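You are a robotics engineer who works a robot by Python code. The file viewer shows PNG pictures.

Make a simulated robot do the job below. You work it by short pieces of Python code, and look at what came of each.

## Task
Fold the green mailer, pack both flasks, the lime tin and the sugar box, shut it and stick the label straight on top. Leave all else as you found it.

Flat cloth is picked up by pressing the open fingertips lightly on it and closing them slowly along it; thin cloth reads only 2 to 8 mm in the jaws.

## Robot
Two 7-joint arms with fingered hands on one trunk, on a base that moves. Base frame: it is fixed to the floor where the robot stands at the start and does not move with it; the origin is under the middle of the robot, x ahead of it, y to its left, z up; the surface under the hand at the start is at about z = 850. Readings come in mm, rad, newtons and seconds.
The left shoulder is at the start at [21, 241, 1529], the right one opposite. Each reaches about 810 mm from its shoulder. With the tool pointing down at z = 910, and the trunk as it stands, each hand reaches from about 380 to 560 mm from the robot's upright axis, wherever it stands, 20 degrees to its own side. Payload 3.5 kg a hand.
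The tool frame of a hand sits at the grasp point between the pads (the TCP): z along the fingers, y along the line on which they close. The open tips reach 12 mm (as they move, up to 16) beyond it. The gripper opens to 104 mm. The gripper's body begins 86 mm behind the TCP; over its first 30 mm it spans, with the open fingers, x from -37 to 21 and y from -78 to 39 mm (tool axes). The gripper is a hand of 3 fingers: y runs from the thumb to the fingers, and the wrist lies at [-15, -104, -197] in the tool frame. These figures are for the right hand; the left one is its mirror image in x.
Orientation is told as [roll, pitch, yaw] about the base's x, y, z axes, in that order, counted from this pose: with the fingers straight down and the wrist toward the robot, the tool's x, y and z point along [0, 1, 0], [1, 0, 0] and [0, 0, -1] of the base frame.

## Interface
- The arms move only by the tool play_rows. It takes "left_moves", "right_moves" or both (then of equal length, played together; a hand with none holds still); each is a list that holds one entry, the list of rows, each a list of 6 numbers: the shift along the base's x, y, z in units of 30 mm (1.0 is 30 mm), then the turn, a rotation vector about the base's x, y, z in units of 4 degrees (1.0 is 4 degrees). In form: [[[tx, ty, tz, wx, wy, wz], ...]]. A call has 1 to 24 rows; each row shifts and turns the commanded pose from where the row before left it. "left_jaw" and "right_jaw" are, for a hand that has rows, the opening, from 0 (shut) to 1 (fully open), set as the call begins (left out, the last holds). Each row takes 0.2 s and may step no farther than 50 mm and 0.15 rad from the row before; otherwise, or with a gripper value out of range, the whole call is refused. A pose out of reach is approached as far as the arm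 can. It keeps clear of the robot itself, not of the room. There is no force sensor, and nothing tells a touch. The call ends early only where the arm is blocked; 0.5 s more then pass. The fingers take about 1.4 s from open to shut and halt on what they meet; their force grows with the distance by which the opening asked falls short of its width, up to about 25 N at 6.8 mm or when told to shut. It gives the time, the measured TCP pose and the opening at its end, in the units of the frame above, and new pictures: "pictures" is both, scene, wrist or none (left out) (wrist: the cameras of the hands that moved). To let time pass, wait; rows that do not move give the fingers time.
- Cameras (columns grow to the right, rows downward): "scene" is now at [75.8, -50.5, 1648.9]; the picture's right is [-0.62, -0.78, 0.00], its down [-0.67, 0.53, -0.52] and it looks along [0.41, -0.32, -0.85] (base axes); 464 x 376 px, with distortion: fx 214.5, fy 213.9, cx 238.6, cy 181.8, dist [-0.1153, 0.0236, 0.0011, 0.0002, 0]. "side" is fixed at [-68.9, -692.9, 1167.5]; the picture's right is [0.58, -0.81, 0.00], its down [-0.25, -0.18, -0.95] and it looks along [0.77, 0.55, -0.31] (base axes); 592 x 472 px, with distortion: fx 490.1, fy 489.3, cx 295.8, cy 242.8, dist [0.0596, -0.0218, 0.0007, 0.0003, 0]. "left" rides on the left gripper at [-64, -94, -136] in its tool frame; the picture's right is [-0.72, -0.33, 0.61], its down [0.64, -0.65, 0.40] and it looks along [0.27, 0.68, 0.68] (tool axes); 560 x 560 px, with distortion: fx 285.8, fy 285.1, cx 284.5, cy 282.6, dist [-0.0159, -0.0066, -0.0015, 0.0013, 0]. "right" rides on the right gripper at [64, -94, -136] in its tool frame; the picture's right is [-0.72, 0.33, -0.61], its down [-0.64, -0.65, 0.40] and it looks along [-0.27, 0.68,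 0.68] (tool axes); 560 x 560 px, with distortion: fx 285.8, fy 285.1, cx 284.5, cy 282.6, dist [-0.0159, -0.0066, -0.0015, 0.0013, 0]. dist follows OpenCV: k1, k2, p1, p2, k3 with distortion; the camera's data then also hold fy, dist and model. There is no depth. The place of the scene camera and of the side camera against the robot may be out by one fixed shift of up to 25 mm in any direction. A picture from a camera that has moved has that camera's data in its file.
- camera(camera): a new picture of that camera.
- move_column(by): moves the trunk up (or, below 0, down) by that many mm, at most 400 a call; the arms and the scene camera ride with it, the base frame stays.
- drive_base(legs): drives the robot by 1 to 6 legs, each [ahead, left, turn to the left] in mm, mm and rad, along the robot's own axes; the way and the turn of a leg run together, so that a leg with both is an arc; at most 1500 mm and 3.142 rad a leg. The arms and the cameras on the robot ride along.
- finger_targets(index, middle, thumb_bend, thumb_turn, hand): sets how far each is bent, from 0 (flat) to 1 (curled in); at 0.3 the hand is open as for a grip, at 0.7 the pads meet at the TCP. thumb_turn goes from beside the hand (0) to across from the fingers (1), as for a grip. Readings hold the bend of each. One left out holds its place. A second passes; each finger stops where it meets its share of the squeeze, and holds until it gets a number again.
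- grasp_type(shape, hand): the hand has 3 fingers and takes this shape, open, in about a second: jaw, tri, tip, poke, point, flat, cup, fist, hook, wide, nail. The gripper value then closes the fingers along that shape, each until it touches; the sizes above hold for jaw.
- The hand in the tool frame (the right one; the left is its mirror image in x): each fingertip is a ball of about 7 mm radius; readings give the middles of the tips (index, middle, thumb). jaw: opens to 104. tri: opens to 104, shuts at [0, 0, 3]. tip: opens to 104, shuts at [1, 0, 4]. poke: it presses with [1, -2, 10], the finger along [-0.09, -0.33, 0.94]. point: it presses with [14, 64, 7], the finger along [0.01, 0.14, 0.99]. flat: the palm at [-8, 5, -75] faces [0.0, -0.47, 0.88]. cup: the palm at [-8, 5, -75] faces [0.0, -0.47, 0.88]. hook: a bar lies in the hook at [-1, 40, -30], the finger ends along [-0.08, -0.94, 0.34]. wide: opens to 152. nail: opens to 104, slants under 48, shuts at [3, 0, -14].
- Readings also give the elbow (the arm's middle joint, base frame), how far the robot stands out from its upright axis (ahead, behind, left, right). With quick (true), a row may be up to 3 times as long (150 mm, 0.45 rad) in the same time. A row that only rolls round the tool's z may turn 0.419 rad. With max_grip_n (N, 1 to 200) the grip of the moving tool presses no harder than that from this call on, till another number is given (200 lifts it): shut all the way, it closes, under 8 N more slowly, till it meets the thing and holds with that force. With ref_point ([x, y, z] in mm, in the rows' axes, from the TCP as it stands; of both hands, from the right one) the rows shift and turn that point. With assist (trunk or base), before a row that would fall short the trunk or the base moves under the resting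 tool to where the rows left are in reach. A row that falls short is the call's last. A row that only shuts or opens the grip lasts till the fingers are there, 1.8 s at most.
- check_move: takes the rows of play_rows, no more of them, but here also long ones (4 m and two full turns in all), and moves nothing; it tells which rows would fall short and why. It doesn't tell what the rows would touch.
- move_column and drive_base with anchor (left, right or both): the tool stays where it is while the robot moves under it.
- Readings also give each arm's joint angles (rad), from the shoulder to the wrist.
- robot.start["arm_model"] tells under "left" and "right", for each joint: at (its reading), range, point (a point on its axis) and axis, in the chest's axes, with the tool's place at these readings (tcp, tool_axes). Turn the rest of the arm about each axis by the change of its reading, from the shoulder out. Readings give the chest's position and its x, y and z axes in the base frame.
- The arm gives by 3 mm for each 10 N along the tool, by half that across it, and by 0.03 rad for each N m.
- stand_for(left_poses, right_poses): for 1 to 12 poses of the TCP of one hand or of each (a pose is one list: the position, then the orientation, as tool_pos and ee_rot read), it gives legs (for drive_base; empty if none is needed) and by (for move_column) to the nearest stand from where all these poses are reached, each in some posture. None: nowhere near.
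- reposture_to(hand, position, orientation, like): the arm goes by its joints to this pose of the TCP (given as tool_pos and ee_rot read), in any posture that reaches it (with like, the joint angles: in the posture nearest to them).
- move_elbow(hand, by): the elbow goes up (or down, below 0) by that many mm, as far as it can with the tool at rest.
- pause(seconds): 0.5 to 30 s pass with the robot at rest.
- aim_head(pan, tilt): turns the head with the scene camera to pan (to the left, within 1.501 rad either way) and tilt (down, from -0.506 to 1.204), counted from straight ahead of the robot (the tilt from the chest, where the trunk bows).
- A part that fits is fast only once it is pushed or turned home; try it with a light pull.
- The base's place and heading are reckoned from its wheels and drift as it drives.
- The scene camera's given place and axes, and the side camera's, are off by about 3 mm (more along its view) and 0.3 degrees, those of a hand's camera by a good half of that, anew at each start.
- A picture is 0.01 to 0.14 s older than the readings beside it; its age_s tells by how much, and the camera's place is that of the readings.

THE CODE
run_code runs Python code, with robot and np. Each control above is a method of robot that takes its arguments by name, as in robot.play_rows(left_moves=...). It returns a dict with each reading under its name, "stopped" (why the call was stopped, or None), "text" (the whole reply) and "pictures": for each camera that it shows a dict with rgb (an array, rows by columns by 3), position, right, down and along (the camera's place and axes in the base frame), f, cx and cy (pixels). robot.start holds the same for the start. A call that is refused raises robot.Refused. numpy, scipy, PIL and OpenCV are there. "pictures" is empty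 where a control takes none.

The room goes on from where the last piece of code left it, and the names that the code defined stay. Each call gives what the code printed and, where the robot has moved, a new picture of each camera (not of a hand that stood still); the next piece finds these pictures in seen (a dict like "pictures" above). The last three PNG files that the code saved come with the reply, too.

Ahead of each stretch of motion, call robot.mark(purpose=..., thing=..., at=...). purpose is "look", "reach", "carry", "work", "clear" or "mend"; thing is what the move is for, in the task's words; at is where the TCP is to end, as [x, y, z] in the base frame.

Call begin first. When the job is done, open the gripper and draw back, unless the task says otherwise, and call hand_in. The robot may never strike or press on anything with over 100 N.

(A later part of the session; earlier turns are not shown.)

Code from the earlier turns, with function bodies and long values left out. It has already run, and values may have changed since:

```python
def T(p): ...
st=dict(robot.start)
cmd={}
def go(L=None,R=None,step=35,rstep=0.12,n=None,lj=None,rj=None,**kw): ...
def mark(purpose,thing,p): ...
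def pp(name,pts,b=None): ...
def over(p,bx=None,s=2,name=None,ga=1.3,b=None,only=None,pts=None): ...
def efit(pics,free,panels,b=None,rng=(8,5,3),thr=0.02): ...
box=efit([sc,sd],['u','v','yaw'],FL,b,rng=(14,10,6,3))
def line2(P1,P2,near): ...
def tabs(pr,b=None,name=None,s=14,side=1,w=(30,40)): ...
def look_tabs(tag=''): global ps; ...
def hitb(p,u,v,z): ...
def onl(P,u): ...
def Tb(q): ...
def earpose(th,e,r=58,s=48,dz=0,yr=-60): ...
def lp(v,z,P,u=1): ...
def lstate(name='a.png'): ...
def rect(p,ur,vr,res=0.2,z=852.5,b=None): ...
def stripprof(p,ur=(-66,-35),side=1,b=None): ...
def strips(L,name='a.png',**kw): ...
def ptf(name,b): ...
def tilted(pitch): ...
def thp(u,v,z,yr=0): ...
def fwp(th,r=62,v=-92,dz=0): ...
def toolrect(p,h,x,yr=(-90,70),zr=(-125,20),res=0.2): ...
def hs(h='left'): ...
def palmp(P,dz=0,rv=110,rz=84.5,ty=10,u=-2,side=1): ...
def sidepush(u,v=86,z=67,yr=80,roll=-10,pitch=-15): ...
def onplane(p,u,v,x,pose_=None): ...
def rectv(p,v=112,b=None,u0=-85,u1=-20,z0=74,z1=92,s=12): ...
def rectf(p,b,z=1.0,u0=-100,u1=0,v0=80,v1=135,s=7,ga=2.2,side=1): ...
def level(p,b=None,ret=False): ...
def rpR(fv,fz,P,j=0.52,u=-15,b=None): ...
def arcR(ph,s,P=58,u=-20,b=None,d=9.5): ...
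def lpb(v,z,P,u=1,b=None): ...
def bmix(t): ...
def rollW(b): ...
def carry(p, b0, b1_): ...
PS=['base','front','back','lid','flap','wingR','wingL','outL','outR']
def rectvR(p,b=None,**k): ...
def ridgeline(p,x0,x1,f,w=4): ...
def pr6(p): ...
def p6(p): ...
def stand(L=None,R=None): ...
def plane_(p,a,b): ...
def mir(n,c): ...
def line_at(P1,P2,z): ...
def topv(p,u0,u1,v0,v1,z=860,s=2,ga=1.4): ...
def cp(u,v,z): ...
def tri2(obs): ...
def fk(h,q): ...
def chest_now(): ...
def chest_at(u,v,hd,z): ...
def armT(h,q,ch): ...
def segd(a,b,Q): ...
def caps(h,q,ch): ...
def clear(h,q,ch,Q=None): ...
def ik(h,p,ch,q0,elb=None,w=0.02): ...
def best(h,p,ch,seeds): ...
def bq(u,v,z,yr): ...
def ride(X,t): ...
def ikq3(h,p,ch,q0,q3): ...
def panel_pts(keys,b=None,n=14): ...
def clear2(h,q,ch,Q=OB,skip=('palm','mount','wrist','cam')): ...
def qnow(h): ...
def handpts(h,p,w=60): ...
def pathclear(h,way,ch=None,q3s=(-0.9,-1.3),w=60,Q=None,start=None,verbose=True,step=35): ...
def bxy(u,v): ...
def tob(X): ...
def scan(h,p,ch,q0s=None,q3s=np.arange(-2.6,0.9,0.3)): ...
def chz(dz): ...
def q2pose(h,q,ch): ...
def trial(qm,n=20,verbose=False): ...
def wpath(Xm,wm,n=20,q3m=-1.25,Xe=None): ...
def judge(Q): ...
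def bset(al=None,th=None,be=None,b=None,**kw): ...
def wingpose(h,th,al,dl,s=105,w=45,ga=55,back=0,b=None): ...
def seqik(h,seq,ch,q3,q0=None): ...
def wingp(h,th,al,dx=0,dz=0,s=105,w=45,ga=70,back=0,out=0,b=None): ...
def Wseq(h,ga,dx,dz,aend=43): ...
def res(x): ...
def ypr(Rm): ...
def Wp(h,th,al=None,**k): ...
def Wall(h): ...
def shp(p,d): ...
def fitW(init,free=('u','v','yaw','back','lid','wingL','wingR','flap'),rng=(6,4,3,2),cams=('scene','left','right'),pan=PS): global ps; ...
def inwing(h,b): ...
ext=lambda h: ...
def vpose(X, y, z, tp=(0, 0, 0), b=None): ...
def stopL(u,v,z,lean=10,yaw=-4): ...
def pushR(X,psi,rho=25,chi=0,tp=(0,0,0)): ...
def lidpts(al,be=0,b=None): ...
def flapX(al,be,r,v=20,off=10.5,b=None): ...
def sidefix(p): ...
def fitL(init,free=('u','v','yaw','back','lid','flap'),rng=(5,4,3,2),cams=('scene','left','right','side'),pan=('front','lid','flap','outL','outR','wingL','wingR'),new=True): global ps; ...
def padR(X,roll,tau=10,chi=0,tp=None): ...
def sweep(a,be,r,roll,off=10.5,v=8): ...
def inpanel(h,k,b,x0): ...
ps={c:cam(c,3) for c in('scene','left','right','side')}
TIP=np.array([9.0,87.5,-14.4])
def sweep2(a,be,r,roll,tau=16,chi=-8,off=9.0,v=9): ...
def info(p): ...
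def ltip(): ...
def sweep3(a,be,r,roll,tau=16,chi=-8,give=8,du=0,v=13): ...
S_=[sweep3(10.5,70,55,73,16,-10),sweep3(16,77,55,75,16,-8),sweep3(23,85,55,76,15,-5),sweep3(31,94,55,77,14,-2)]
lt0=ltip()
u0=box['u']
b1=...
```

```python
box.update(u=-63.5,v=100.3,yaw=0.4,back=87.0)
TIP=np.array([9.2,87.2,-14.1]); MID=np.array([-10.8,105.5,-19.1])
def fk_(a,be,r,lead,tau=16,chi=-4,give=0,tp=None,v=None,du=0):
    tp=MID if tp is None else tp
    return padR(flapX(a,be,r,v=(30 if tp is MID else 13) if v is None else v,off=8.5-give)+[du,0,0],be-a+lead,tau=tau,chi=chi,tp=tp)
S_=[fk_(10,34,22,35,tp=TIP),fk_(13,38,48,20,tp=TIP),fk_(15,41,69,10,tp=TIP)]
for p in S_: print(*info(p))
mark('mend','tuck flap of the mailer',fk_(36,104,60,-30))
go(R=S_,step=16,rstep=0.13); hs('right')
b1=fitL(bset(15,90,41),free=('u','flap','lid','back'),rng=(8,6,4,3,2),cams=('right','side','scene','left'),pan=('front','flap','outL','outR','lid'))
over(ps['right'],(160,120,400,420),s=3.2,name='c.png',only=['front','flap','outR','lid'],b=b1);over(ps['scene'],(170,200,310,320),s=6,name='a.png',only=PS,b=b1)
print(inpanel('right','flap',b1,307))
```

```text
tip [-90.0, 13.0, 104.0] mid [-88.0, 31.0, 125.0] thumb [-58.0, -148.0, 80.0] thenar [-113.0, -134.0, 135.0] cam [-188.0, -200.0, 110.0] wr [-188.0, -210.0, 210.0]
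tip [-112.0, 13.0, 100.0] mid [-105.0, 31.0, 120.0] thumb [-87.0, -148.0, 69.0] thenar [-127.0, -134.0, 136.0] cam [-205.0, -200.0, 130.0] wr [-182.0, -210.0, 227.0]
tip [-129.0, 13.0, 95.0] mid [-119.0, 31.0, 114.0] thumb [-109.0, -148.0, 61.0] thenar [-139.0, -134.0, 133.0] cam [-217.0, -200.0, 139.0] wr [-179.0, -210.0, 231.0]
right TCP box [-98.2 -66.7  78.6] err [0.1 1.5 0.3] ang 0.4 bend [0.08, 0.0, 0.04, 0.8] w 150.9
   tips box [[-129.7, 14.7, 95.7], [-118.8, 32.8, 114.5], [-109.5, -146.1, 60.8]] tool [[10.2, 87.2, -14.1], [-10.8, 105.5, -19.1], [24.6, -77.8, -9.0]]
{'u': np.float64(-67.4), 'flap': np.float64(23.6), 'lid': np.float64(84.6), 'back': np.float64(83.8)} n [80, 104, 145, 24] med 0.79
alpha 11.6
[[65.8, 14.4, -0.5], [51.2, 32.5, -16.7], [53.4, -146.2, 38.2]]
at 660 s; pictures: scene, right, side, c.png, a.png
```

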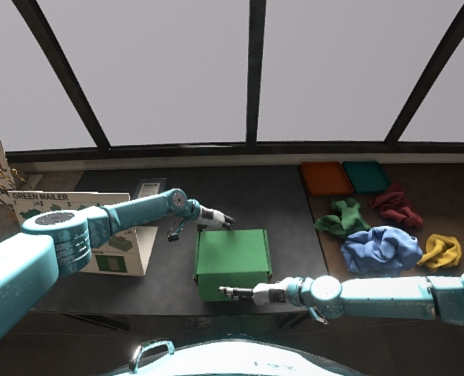

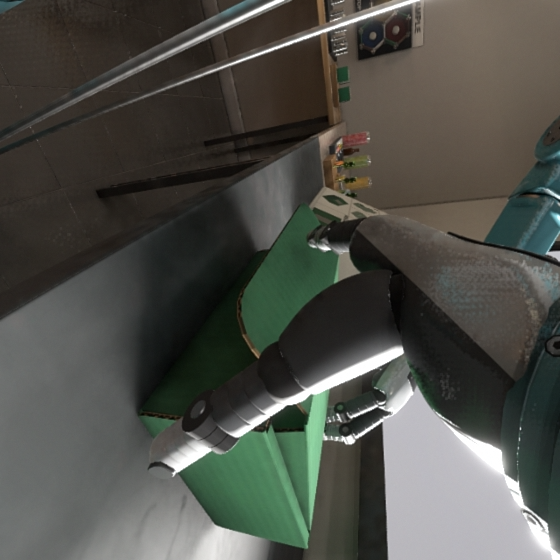

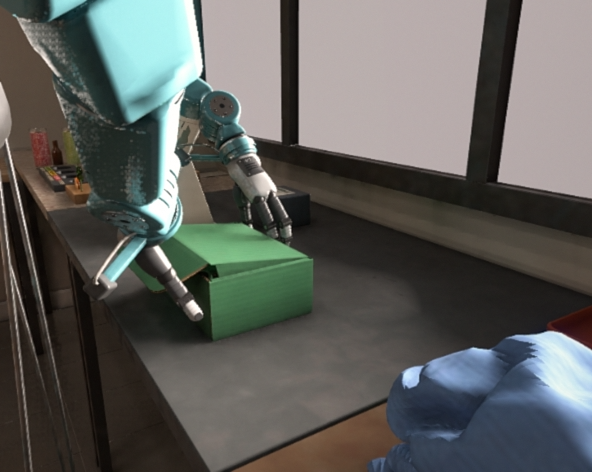

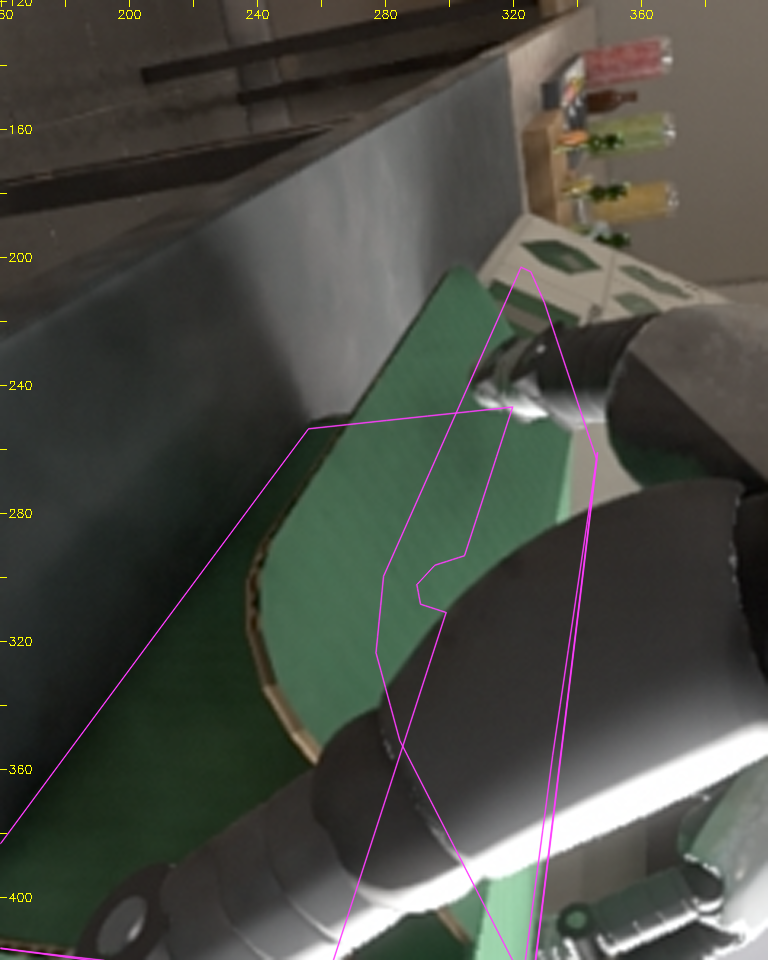

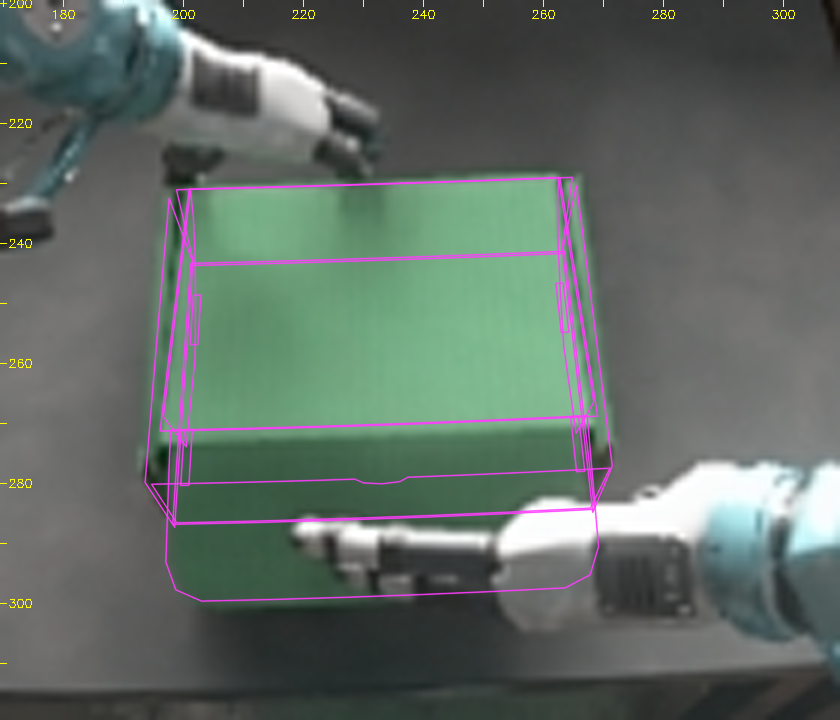

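```python
b1=fitL(bset(9.5,90,31),free=('u','flap','lid','back'),rng=(8,6,4,3,2),cams=('right','side','scene','left'),pan=('front','flap','outL','outR','lid'),new=False)
over(ps['right'],(160,160,400,480),s=3,name='c.png',only=['front','flap','outR','lid'],b=b1);over(ps['side'],(100,160,340,370),s=4,name='b.png',only=PS,b=b1)
print(inpanel('right','flap',b1,307))
```

```text
{'u': np.float64(-67.2), 'flap': np.float64(37.6), 'lid': np.float64(86.6), 'back': np.float64(84.8)} n [89, 102, 140, 39] med 0.75
alpha 8.7
[[57.3, 14.4, -24.9], [38.7, 32.5, -36.1], [56.7, -146.2, 15.8]]
at 660 s; pictures: c.png, b.png
```

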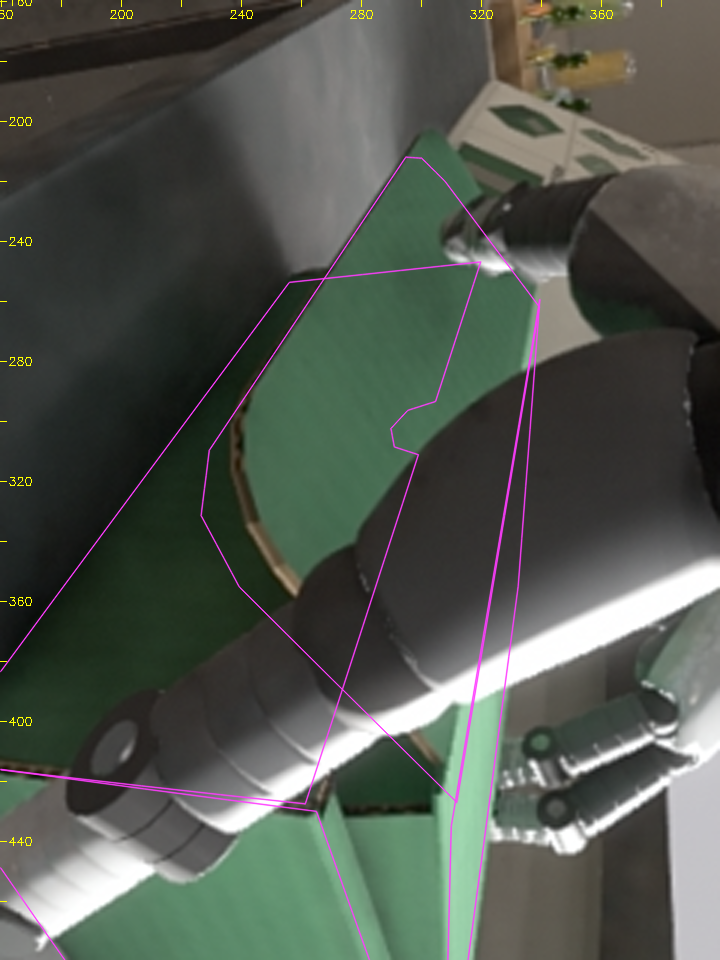

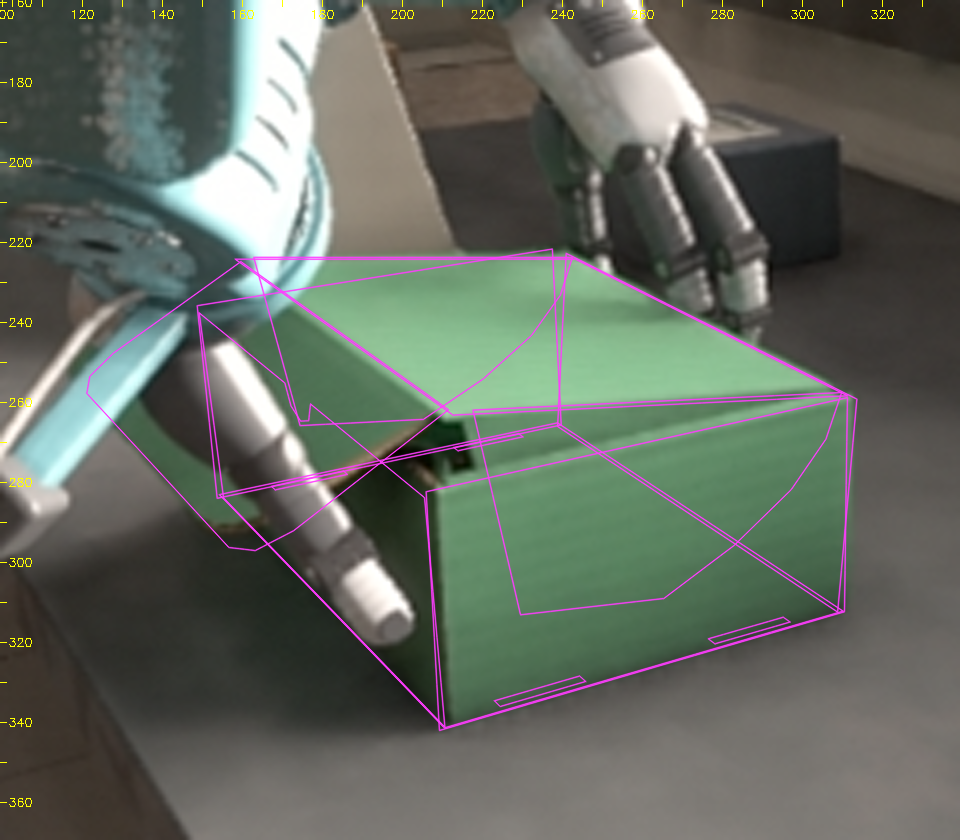

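```python
b1=efit([ps['right'],ps['scene']],['flap','lid'],['flap','lid'],bset(8.3,90,32.5),rng=(4,3,2)); print(180-b1['back']-b1['lid'])
over(ps['right'],(160,160,400,480),s=3,name='c.png',only=['front','flap','outR','lid'],b=b1);over(ps['scene'],(170,200,310,320),s=6,name='a.png',only=PS,b=b1)
print(inpanel('right','flap',b1,307), np.round(tob(pp('flap',[383,20],b1))-[0,0,851.5],1))
```

```text
{'flap': np.float64(33.4), 'lid': np.float64(85.3)} n [35, 46] med 0.75
7.6927196059472465
[[57.8, 14.4, -23.8], [39.8, 32.5, -36.1], [54.9, -146.2, 16.7]] [-135.8   20.1   66.3]
at 660 s; pictures: c.png, a.png
```

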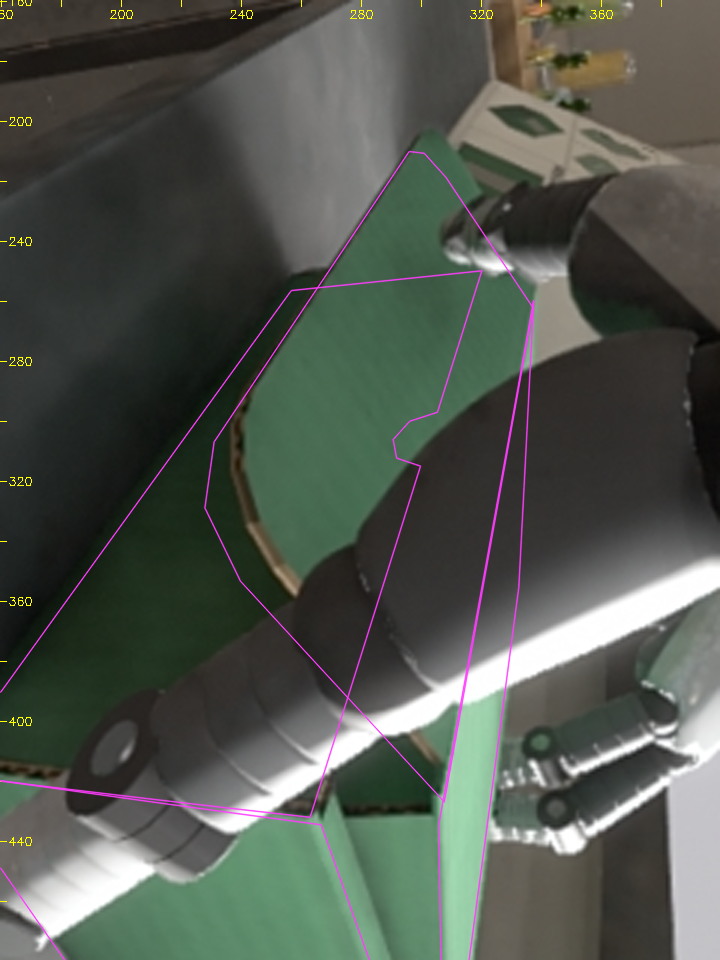

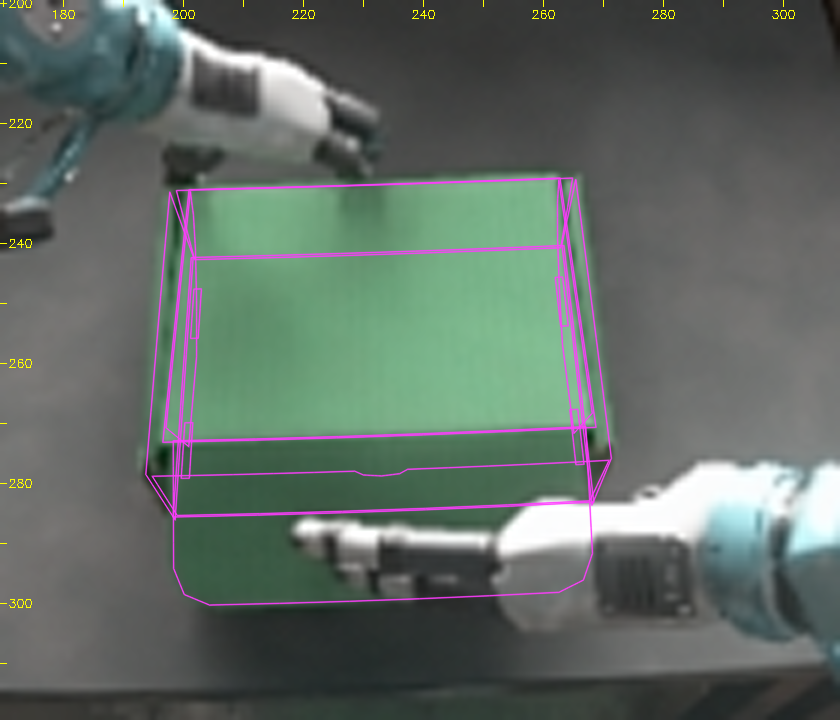

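```python
b1=bset(8.3,90,30)
over(ps['right'],(160,160,400,480),s=3,name='c.png',only=['front','flap','outR','lid'],b=b1);over(ps['side'],(100,200,260,330),s=6,name='b.png',only=['flap','lid'],b=b1)
print(inpanel('right','flap',b1,307), np.round(tob(pp('flap',[383,20],b1))-[0,0,851.5],1))
for lead in(5,15,25):
    p=fk_(8.3,30,68,lead);Rm,t=ptf('flap',b1);q=(T(p[0]+p[1]@TIP)-t)@Rm;print(lead,np.round(q-[307,0,0],1),*info(p))
```

```text
[[60.1, 14.4, -18.3], [43.0, 32.5, -31.8], [54.3, -146.2, 21.9]] [-137.8   20.2   72.8]
5 [86.  11.8  1.9] tip [-146.0, 12.0, 67.0] mid [-133.0, 30.0, 84.0] thumb [-132.0, -149.0, 30.0] thenar [-149.0, -135.0, 106.0] cam [-226.0, -201.0, 125.0] wr [-173.0, -211.0, 209.0]
15 [83.9 11.8  4.8] tip [-143.0, 12.0, 65.0] mid [-133.0, 30.0, 84.0] thumb [-123.0, -149.0, 31.0] thenar [-153.0, -135.0, 103.0] cam [-231.0, -201.0, 108.0] wr [-194.0, -211.0, 200.0]
25 [81.3 11.8  7.4] tip [-140.0, 12.0, 64.0] mid [-133.0, 30.0, 84.0] thumb [-114.0, -149.0, 34.0] thenar [-156.0, -135.0, 99.0] cam [-234.0, -201.0, 91.0] wr [-214.0, -211.0, 188.0]
at 660 s; pictures: c.png, b.png
```

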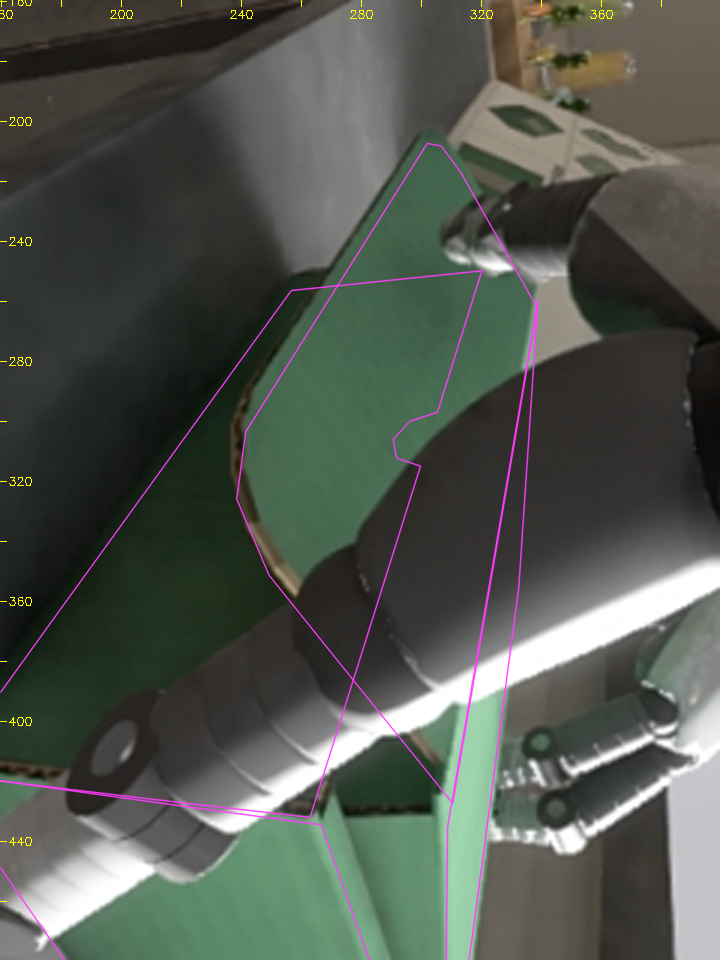

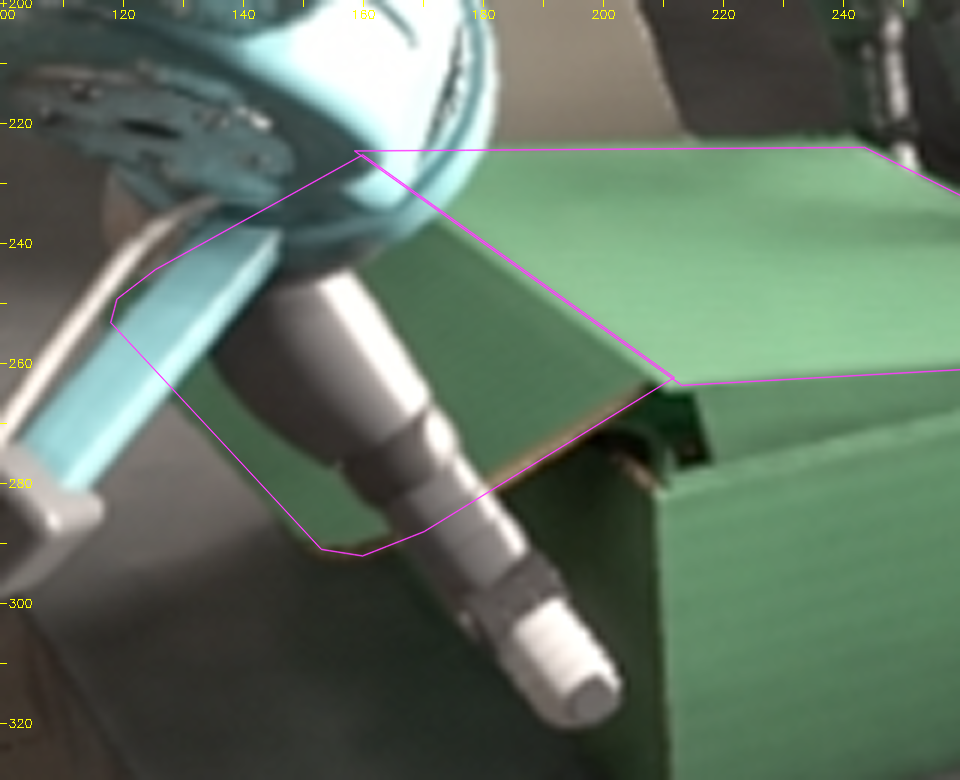

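```python
box.update(back=89.0)
def fork(a,be,lead=15,ga=0,gn=0,r=67.5,du=0,tau=16,chi=-2): return fk_(a,be,r-ga,lead,tau=tau,chi=chi,give=gn,du=du)
S0=[fork(8.3,30.5,8,r=70,gn=-12),fork(8.3,30.5,10,r=71,gn=-1)]
S_=[fork(8.3,31,15,r=67.5,gn=0),fork(10,42,15,3,2),fork(14.5,55,15,4,4,du=1)]
for p in S0+S_: print(*info(p))
mark('work','tuck flap of the mailer',fk_(36,104,60,-30))
go(R=S0+S_,step=8,rstep=0.1); hs('right')
b1=fitL(bset(14,90,54),free=('u','flap','lid'),rng=(6,4,3,2),cams=('right','side','scene','left'),pan=('front','flap','outL','outR','lid'))
over(ps['right'],(160,160,400,480),s=3,name='c.png',only=['front','flap','outR','lid'],b=b1);over(ps['side'],(100,160,340,370),s=4,name='b.png',only=['flap','lid'],b=b1)
print(inpanel('right','flap',b1,307))
```

```text
tip [-155.0, 13.0, 76.0] mid [-143.0, 30.0, 93.0] thumb [-143.0, -148.0, 37.0] thenar [-165.0, -135.0, 112.0] cam [-244.0, -198.0, 125.0] wr [-197.0, -212.0, 212.0]
tip [-151.0, 13.0, 65.0] mid [-139.0, 30.0, 83.0] thumb [-138.0, -148.0, 26.0] thenar [-162.0, -135.0, 100.0] cam [-242.0, -198.0, 111.0] wr [-198.0, -212.0, 200.0]
tip [-146.0, 13.0, 64.0] mid [-135.0, 30.0, 83.0] thumb [-129.0, -148.0, 27.0] thenar [-160.0, -135.0, 98.0] cam [-240.0, -198.0, 101.0] wr [-205.0, -212.0, 193.0]
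tip [-134.0, 13.0, 57.0] mid [-127.0, 30.0, 77.0] thumb [-112.0, -148.0, 22.0] thenar [-154.0, -135.0, 88.0] cam [-233.0, -198.0, 78.0] wr [-214.0, -212.0, 175.0]
tip [-120.0, 13.0, 58.0] mid [-117.0, 30.0, 79.0] thumb [-93.0, -148.0, 28.0] thenar [-145.0, -135.0, 86.0] cam [-222.0, -198.0, 64.0] wr [-217.0, -212.0, 163.0]
right TCP box [-90.8 -68.2  47.8] err [-3.6  1.1 -2.2] ang 0.8 bend [0.07, 0.0, 0.03, 0.8] w 150.9
   tips box [[-126.0, 12.4, 55.0], [-121.5, 30.9, 77.1], [-96.0, -147.0, 25.5]] tool [[10.7, 86.4, -14.4], [-10.8, 105.5, -19.1], [24.6, -77.8, -9.0]]
{'u': np.float64(-59.1), 'flap': np.float64(44.9), 'lid': np.float64(81.0)} n [94, 154, 191, 28] med 0.52
alpha 10.0
[[79.2, 12.3, 6.3], [62.8, 30.7, -9.3], [71.6, -147.0, 48.0]]
at 662 s; pictures: scene, right, side, c.png, b.png
```

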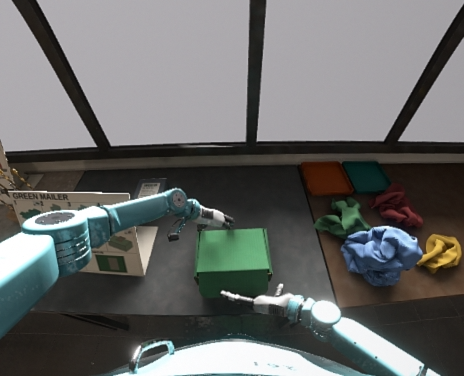

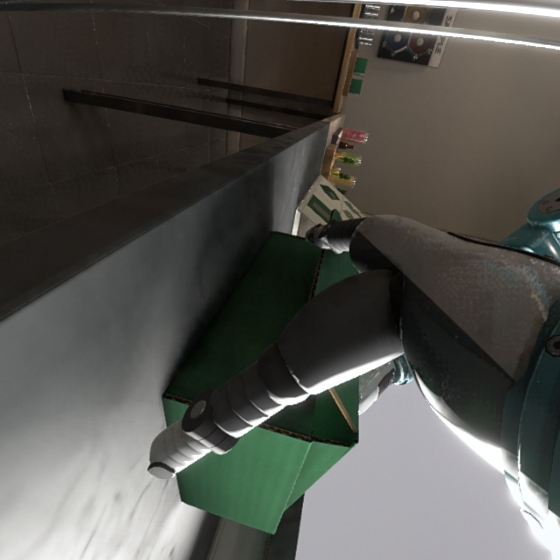

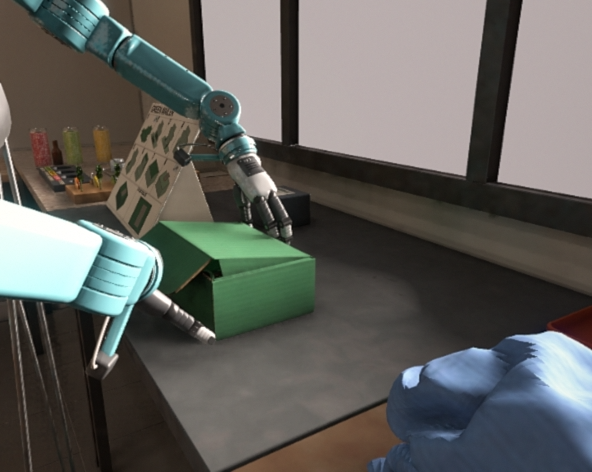

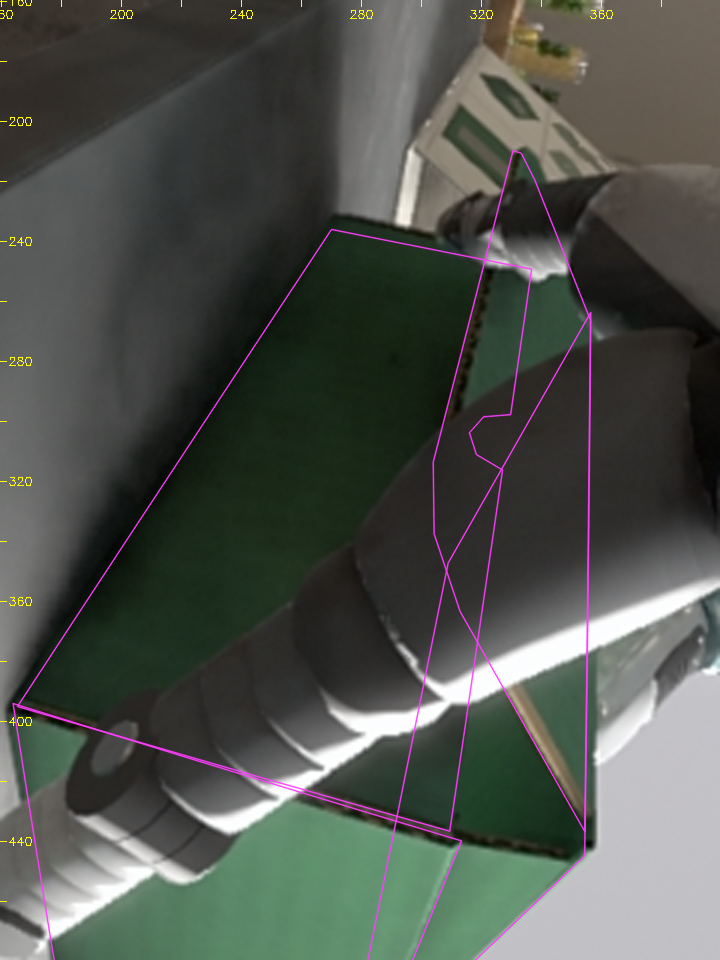

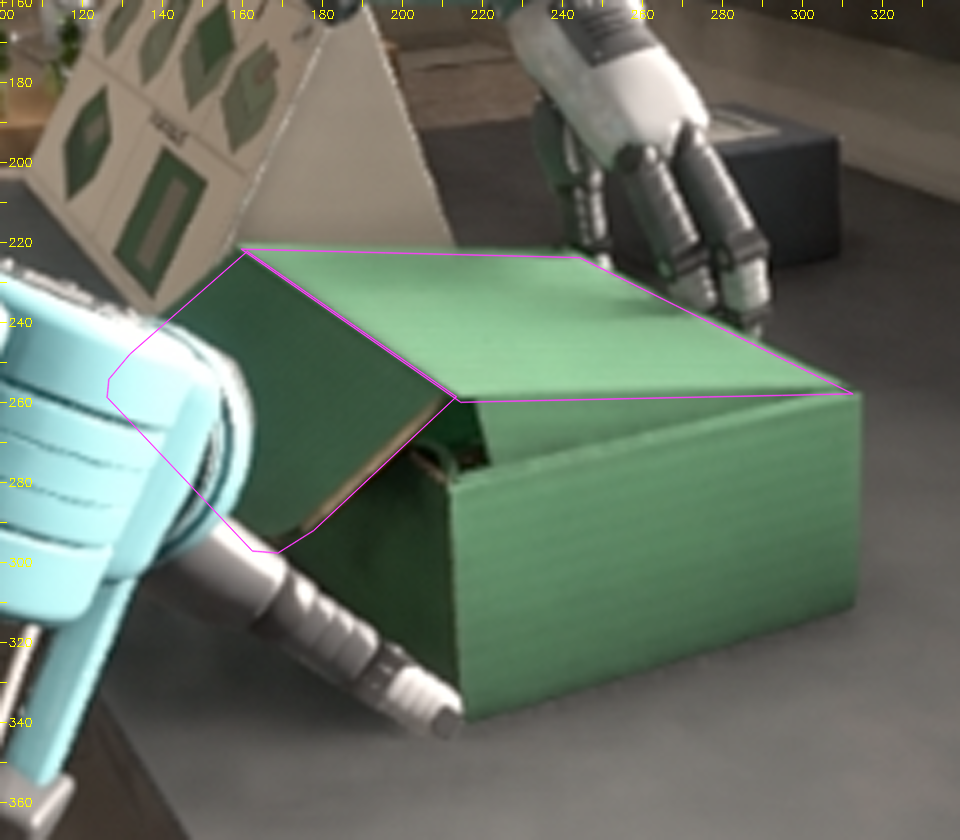

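```python
box.update(u=-59.5)
S_=[fork(15,55,15,6,3,du=2),fork(21,68,12,6,4,du=3),fork(28,82,8,6,5,du=3)]
for p in S_: print(*info(p))
go(R=S_,step=8,rstep=0.1); hs('right'); hs('left')
b1=fitL(bset(27,90,80),free=('u','yaw','flap','lid'),rng=(8,6,4,3,2),cams=('right','side','scene','left'),pan=('front','flap','outL','outR','lid'))
over(ps['right'],(100,140,420,500),s=2.6,name='c.png',only=['front','flap','outR','lid'],b=b1);over(ps['side'],(100,160,340,370),s=4,name='b.png',only=['flap','lid','outR'],b=b1)
print(inpanel('right','flap',b1,307))
```

```text
tip [-119.0, 13.0, 62.0] mid [-115.0, 30.0, 83.0] thumb [-92.0, -148.0, 31.0] thenar [-143.0, -135.0, 90.0] cam [-220.0, -198.0, 69.0] wr [-214.0, -212.0, 168.0]
tip [-106.0, 13.0, 70.0] mid [-103.0, 30.0, 91.0] thumb [-77.0, -148.0, 41.0] thenar [-132.0, -135.0, 97.0] cam [-208.0, -198.0, 70.0] wr [-208.0, -212.0, 169.0]
tip [-91.0, 13.0, 81.0] mid [-90.0, 30.0, 102.0] thumb [-61.0, -148.0, 54.0] thenar [-118.0, -135.0, 106.0] cam [-192.0, -198.0, 76.0] wr [-198.0, -212.0, 175.0]
right TCP box [-60.9 -67.9  76.3] err [-4.   1.4 -0.4] ang 0.7 bend [0.07, 0.0, 0.03, 0.8] w 151.9
   tips box [[-97.3, 14.1, 79.0], [-104.2, 36.1, 106.4], [-63.6, -146.7, 53.6]] tool [[11.1, 87.8, -14.8], [-10.9, 112.5, -28.6], [24.6, -77.8, -9.0]]
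left TCP box [91.8 60.6 63.5] err [2.3 0.7 0. ] ang 0.4 bend [0.38, 0.38, 0.38, 0.99] w 83.7
   tips box [[89.1, 12.9, 58.2], [105.9, 12.8, 61.8], [89.7, 109.7, 60.6]] tool [[-6.0, 47.5, 4.3], [11.1, 48.4, 3.7], [-0.1, -49.2, 2.9]]
{'u': np.float64(-61.5), 'yaw': np.float64(1.1), 'flap': np.float64(79.1), 'lid': np.float64(63.5)} n [149, 158, 188, 5] med 0.54
alpha 27.5
[[80.1, 15.1, 11.3], [62.7, 37.1, -11.0], [80.7, -146.1, 52.1]]
at 664 s; pictures: scene, right, side, c.png, b.png
```

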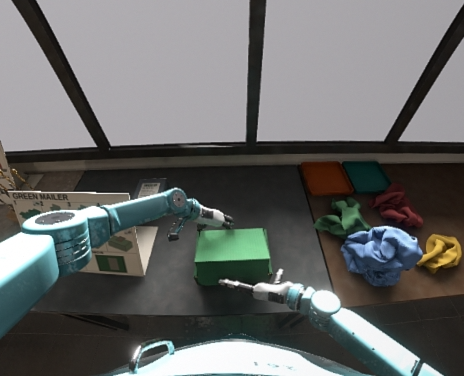

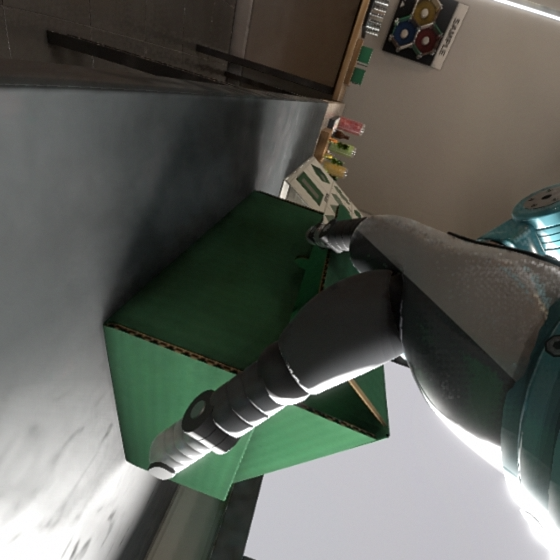

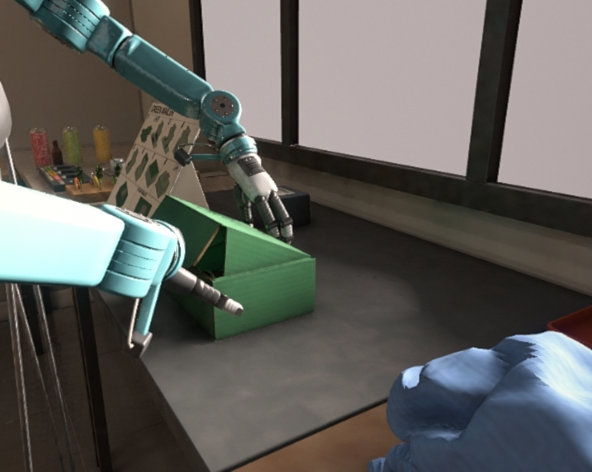

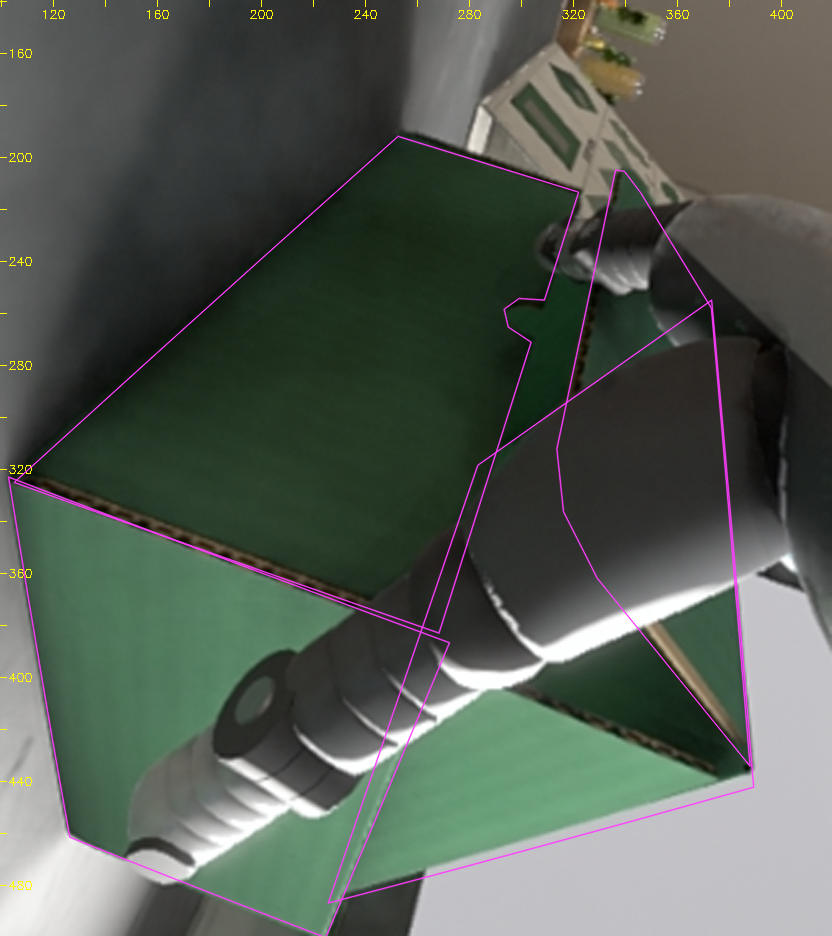

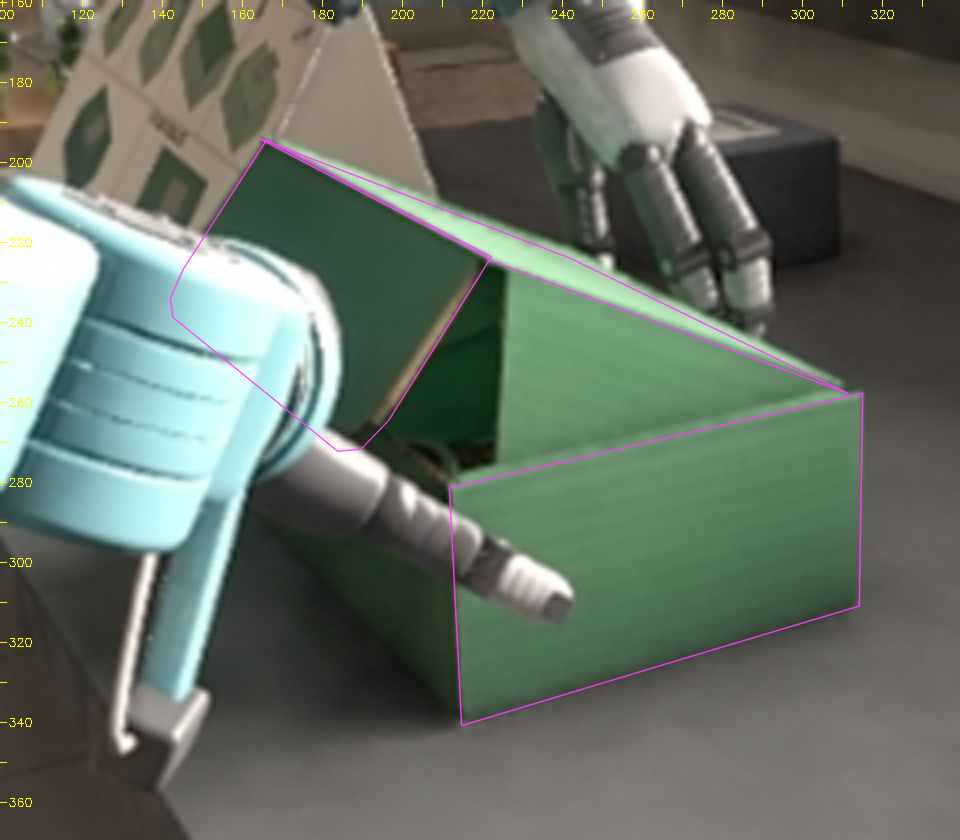

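```python
S_=[fork(33,88,4,6,5,du=3),fork(37.5,97,-3,6,5,du=3)]
go(R=S_,step=8,rstep=0.1); hs('right')
b1=fitL(bset(37,90,93,b=dict(box,u=-61.5,yaw=1.1)),free=('u','yaw','flap','lid'),rng=(6,4,3,2),cams=('right','side','scene','left'),pan=('front','flap','outL','outR','lid'))
print(inpanel('right','flap',b1,307), np.round(tob(pp('flap',[383,20],b1))-[0,0,851.5],1))
over(ps['right'],(100,140,420,500),s=2.6,name='c.png',only=['front','flap','outR','lid'],b=b1);over(ps['side'],(100,160,340,370),s=4,name='b.png',only=['flap','lid','outR'],b=b1);
```

```text
right TCP box [-45.4 -65.4  90. ] err [-4.1  3.8 -1.2] ang 0.7 bend [0.08, 0.0, 0.03, 0.8] w 151.3
   tips box [[-80.0, 16.1, 96.5], [-80.8, 37.0, 121.8], [-50.0, -145.0, 67.3]] tool [[9.9, 87.1, -14.1], [-11.7, 109.7, -24.0], [25.0, -78.6, -8.5]]
{'u': np.float64(-61.7), 'yaw': np.float64(0.8), 'flap': np.float64(96.6), 'lid': np.float64(53.3)} n [131, 123, 172, 5] med 0.54
alpha 37.7
[[83.8, 16.5, 6.2], [62.5, 37.3, -7.4], [94.3, -144.8, 46.2]] [-81.3  19.7 106.4]
at 666 s; pictures: scene, right, side, c.png, b.png
```

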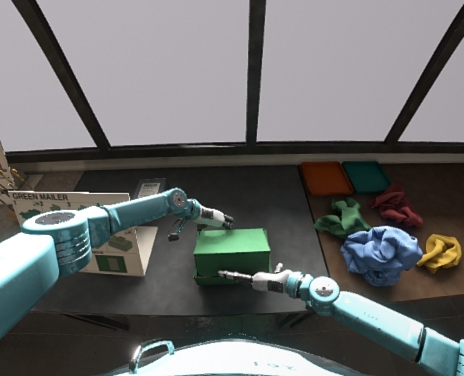

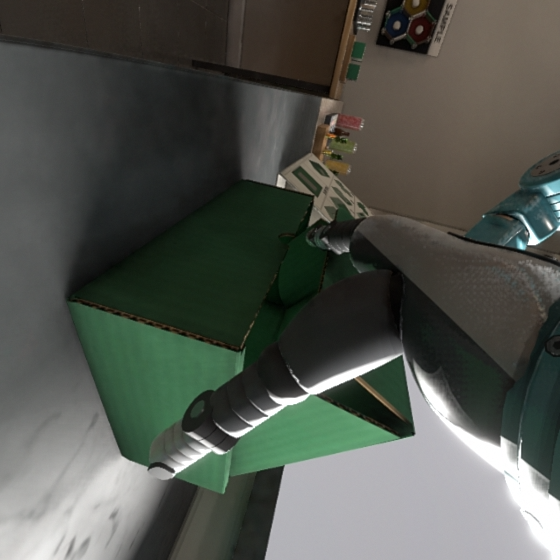

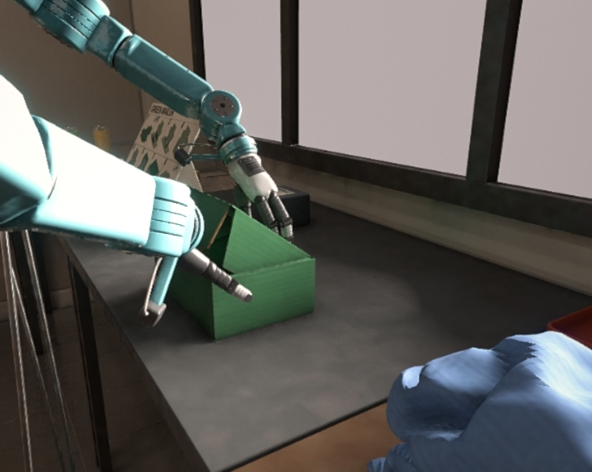

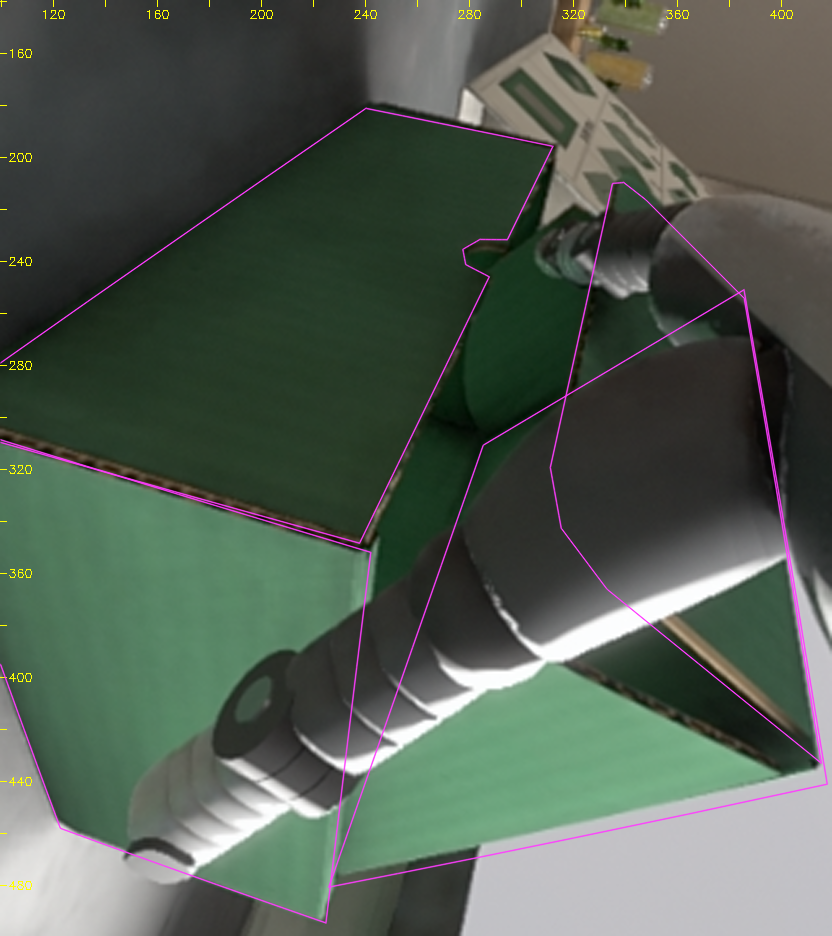

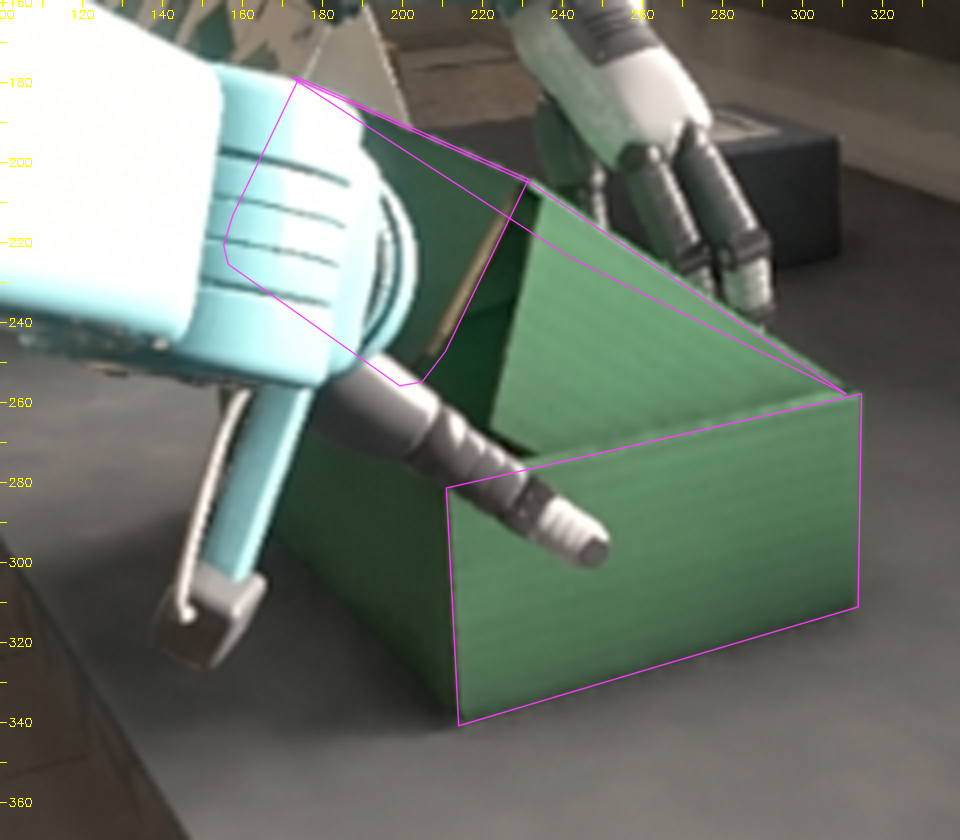

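```python
box.update(u=b1['u'],yaw=b1['yaw']); MD=np.array(st['right_fingertips'][1])
def Mtip(p): return tob(T(p[0]+p[1]@MD))
dev=Mtip(cmd['right'])-flapX(37.7,96.6,62.5,v=37.3,off=7.4); print(np.round(dev,1))
def mp(a,be,r,roll,tau=16,chi=-2,d=(0,0,0)): return padR(flapX(a,be,r,v=37.3,off=7.4)+dev+d,roll,tau=tau,chi=chi,tp=MD)
S_=[mp(37.5,99,61,46),mp(36.5,102,59,34),mp(34.5,104,57,24,18)]
for p in S_: print(*info(p))
go(R=S_,step=8,rstep=0.1); hs('right')
b1=fitL(bset(34.5,90,103),free=('u','yaw','flap','lid'),rng=(6,4,3,2),cams=('right','side','scene','left'),pan=('front','flap','outL','outR','lid'))
print(inpanel('right','flap',b1,307), np.round(tob(pp('flap',[383,20],b1))-[0,0,851.5],1))
over(ps['right'],(100,140,420,560),s=2.2,name='c.png',only=['front','flap','outR','lid'],b=b1);over(ps['scene'],(170,210,310,310),s=6,name='a.png',only=['front','flap','lid'],b=b1);
```

```text
[ 5.2 -3.7  1.9]
tip [-74.0, 13.0, 98.0] mid [-67.0, 31.0, 118.0] thumb [-52.0, -147.0, 64.0] thenar [-93.0, -134.0, 130.0] cam [-173.0, -198.0, 121.0] wr [-152.0, -211.0, 218.0]
tip [-76.0, 13.0, 97.0] mid [-65.0, 31.0, 115.0] thumb [-62.0, -147.0, 59.0] thenar [-88.0, -134.0, 132.0] cam [-168.0, -198.0, 140.0] wr [-127.0, -211.0, 230.0]
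tip [-79.0, 13.0, 95.0] mid [-65.0, 31.0, 110.0] thumb [-74.0, -149.0, 60.0] thenar [-87.0, -134.0, 136.0] cam [-165.0, -195.0, 160.0] wr [-110.0, -207.0, 242.0]
right TCP box [-59.  -67.6  74.7] err [-2.8  2.7  1.3] ang 0.5 bend [0.08, 0.0, 0.03, 0.8] w 151.1
   tips box [[-83.0, 15.0, 96.5], [-75.5, 33.2, 111.2], [-76.7, -147.3, 60.1]] tool [[9.9, 87.1, -14.1], [-3.7, 106.4, -21.0], [25.0, -78.6, -8.5]]
{'u': np.float64(-63.2), 'yaw': np.float64(0.3), 'flap': np.float64(103.8), 'lid': np.float64(57.0)} n [141, 113, 170, 0] med 0.7
alpha 34.0
[[75.7, 14.1, -10.8], [59.3, 32.3, -9.0], [107.5, -148.1, 9.2]] [-72.9  20.9  92.5]
at 668 s; pictures: scene, right, side, c.png, a.png
```

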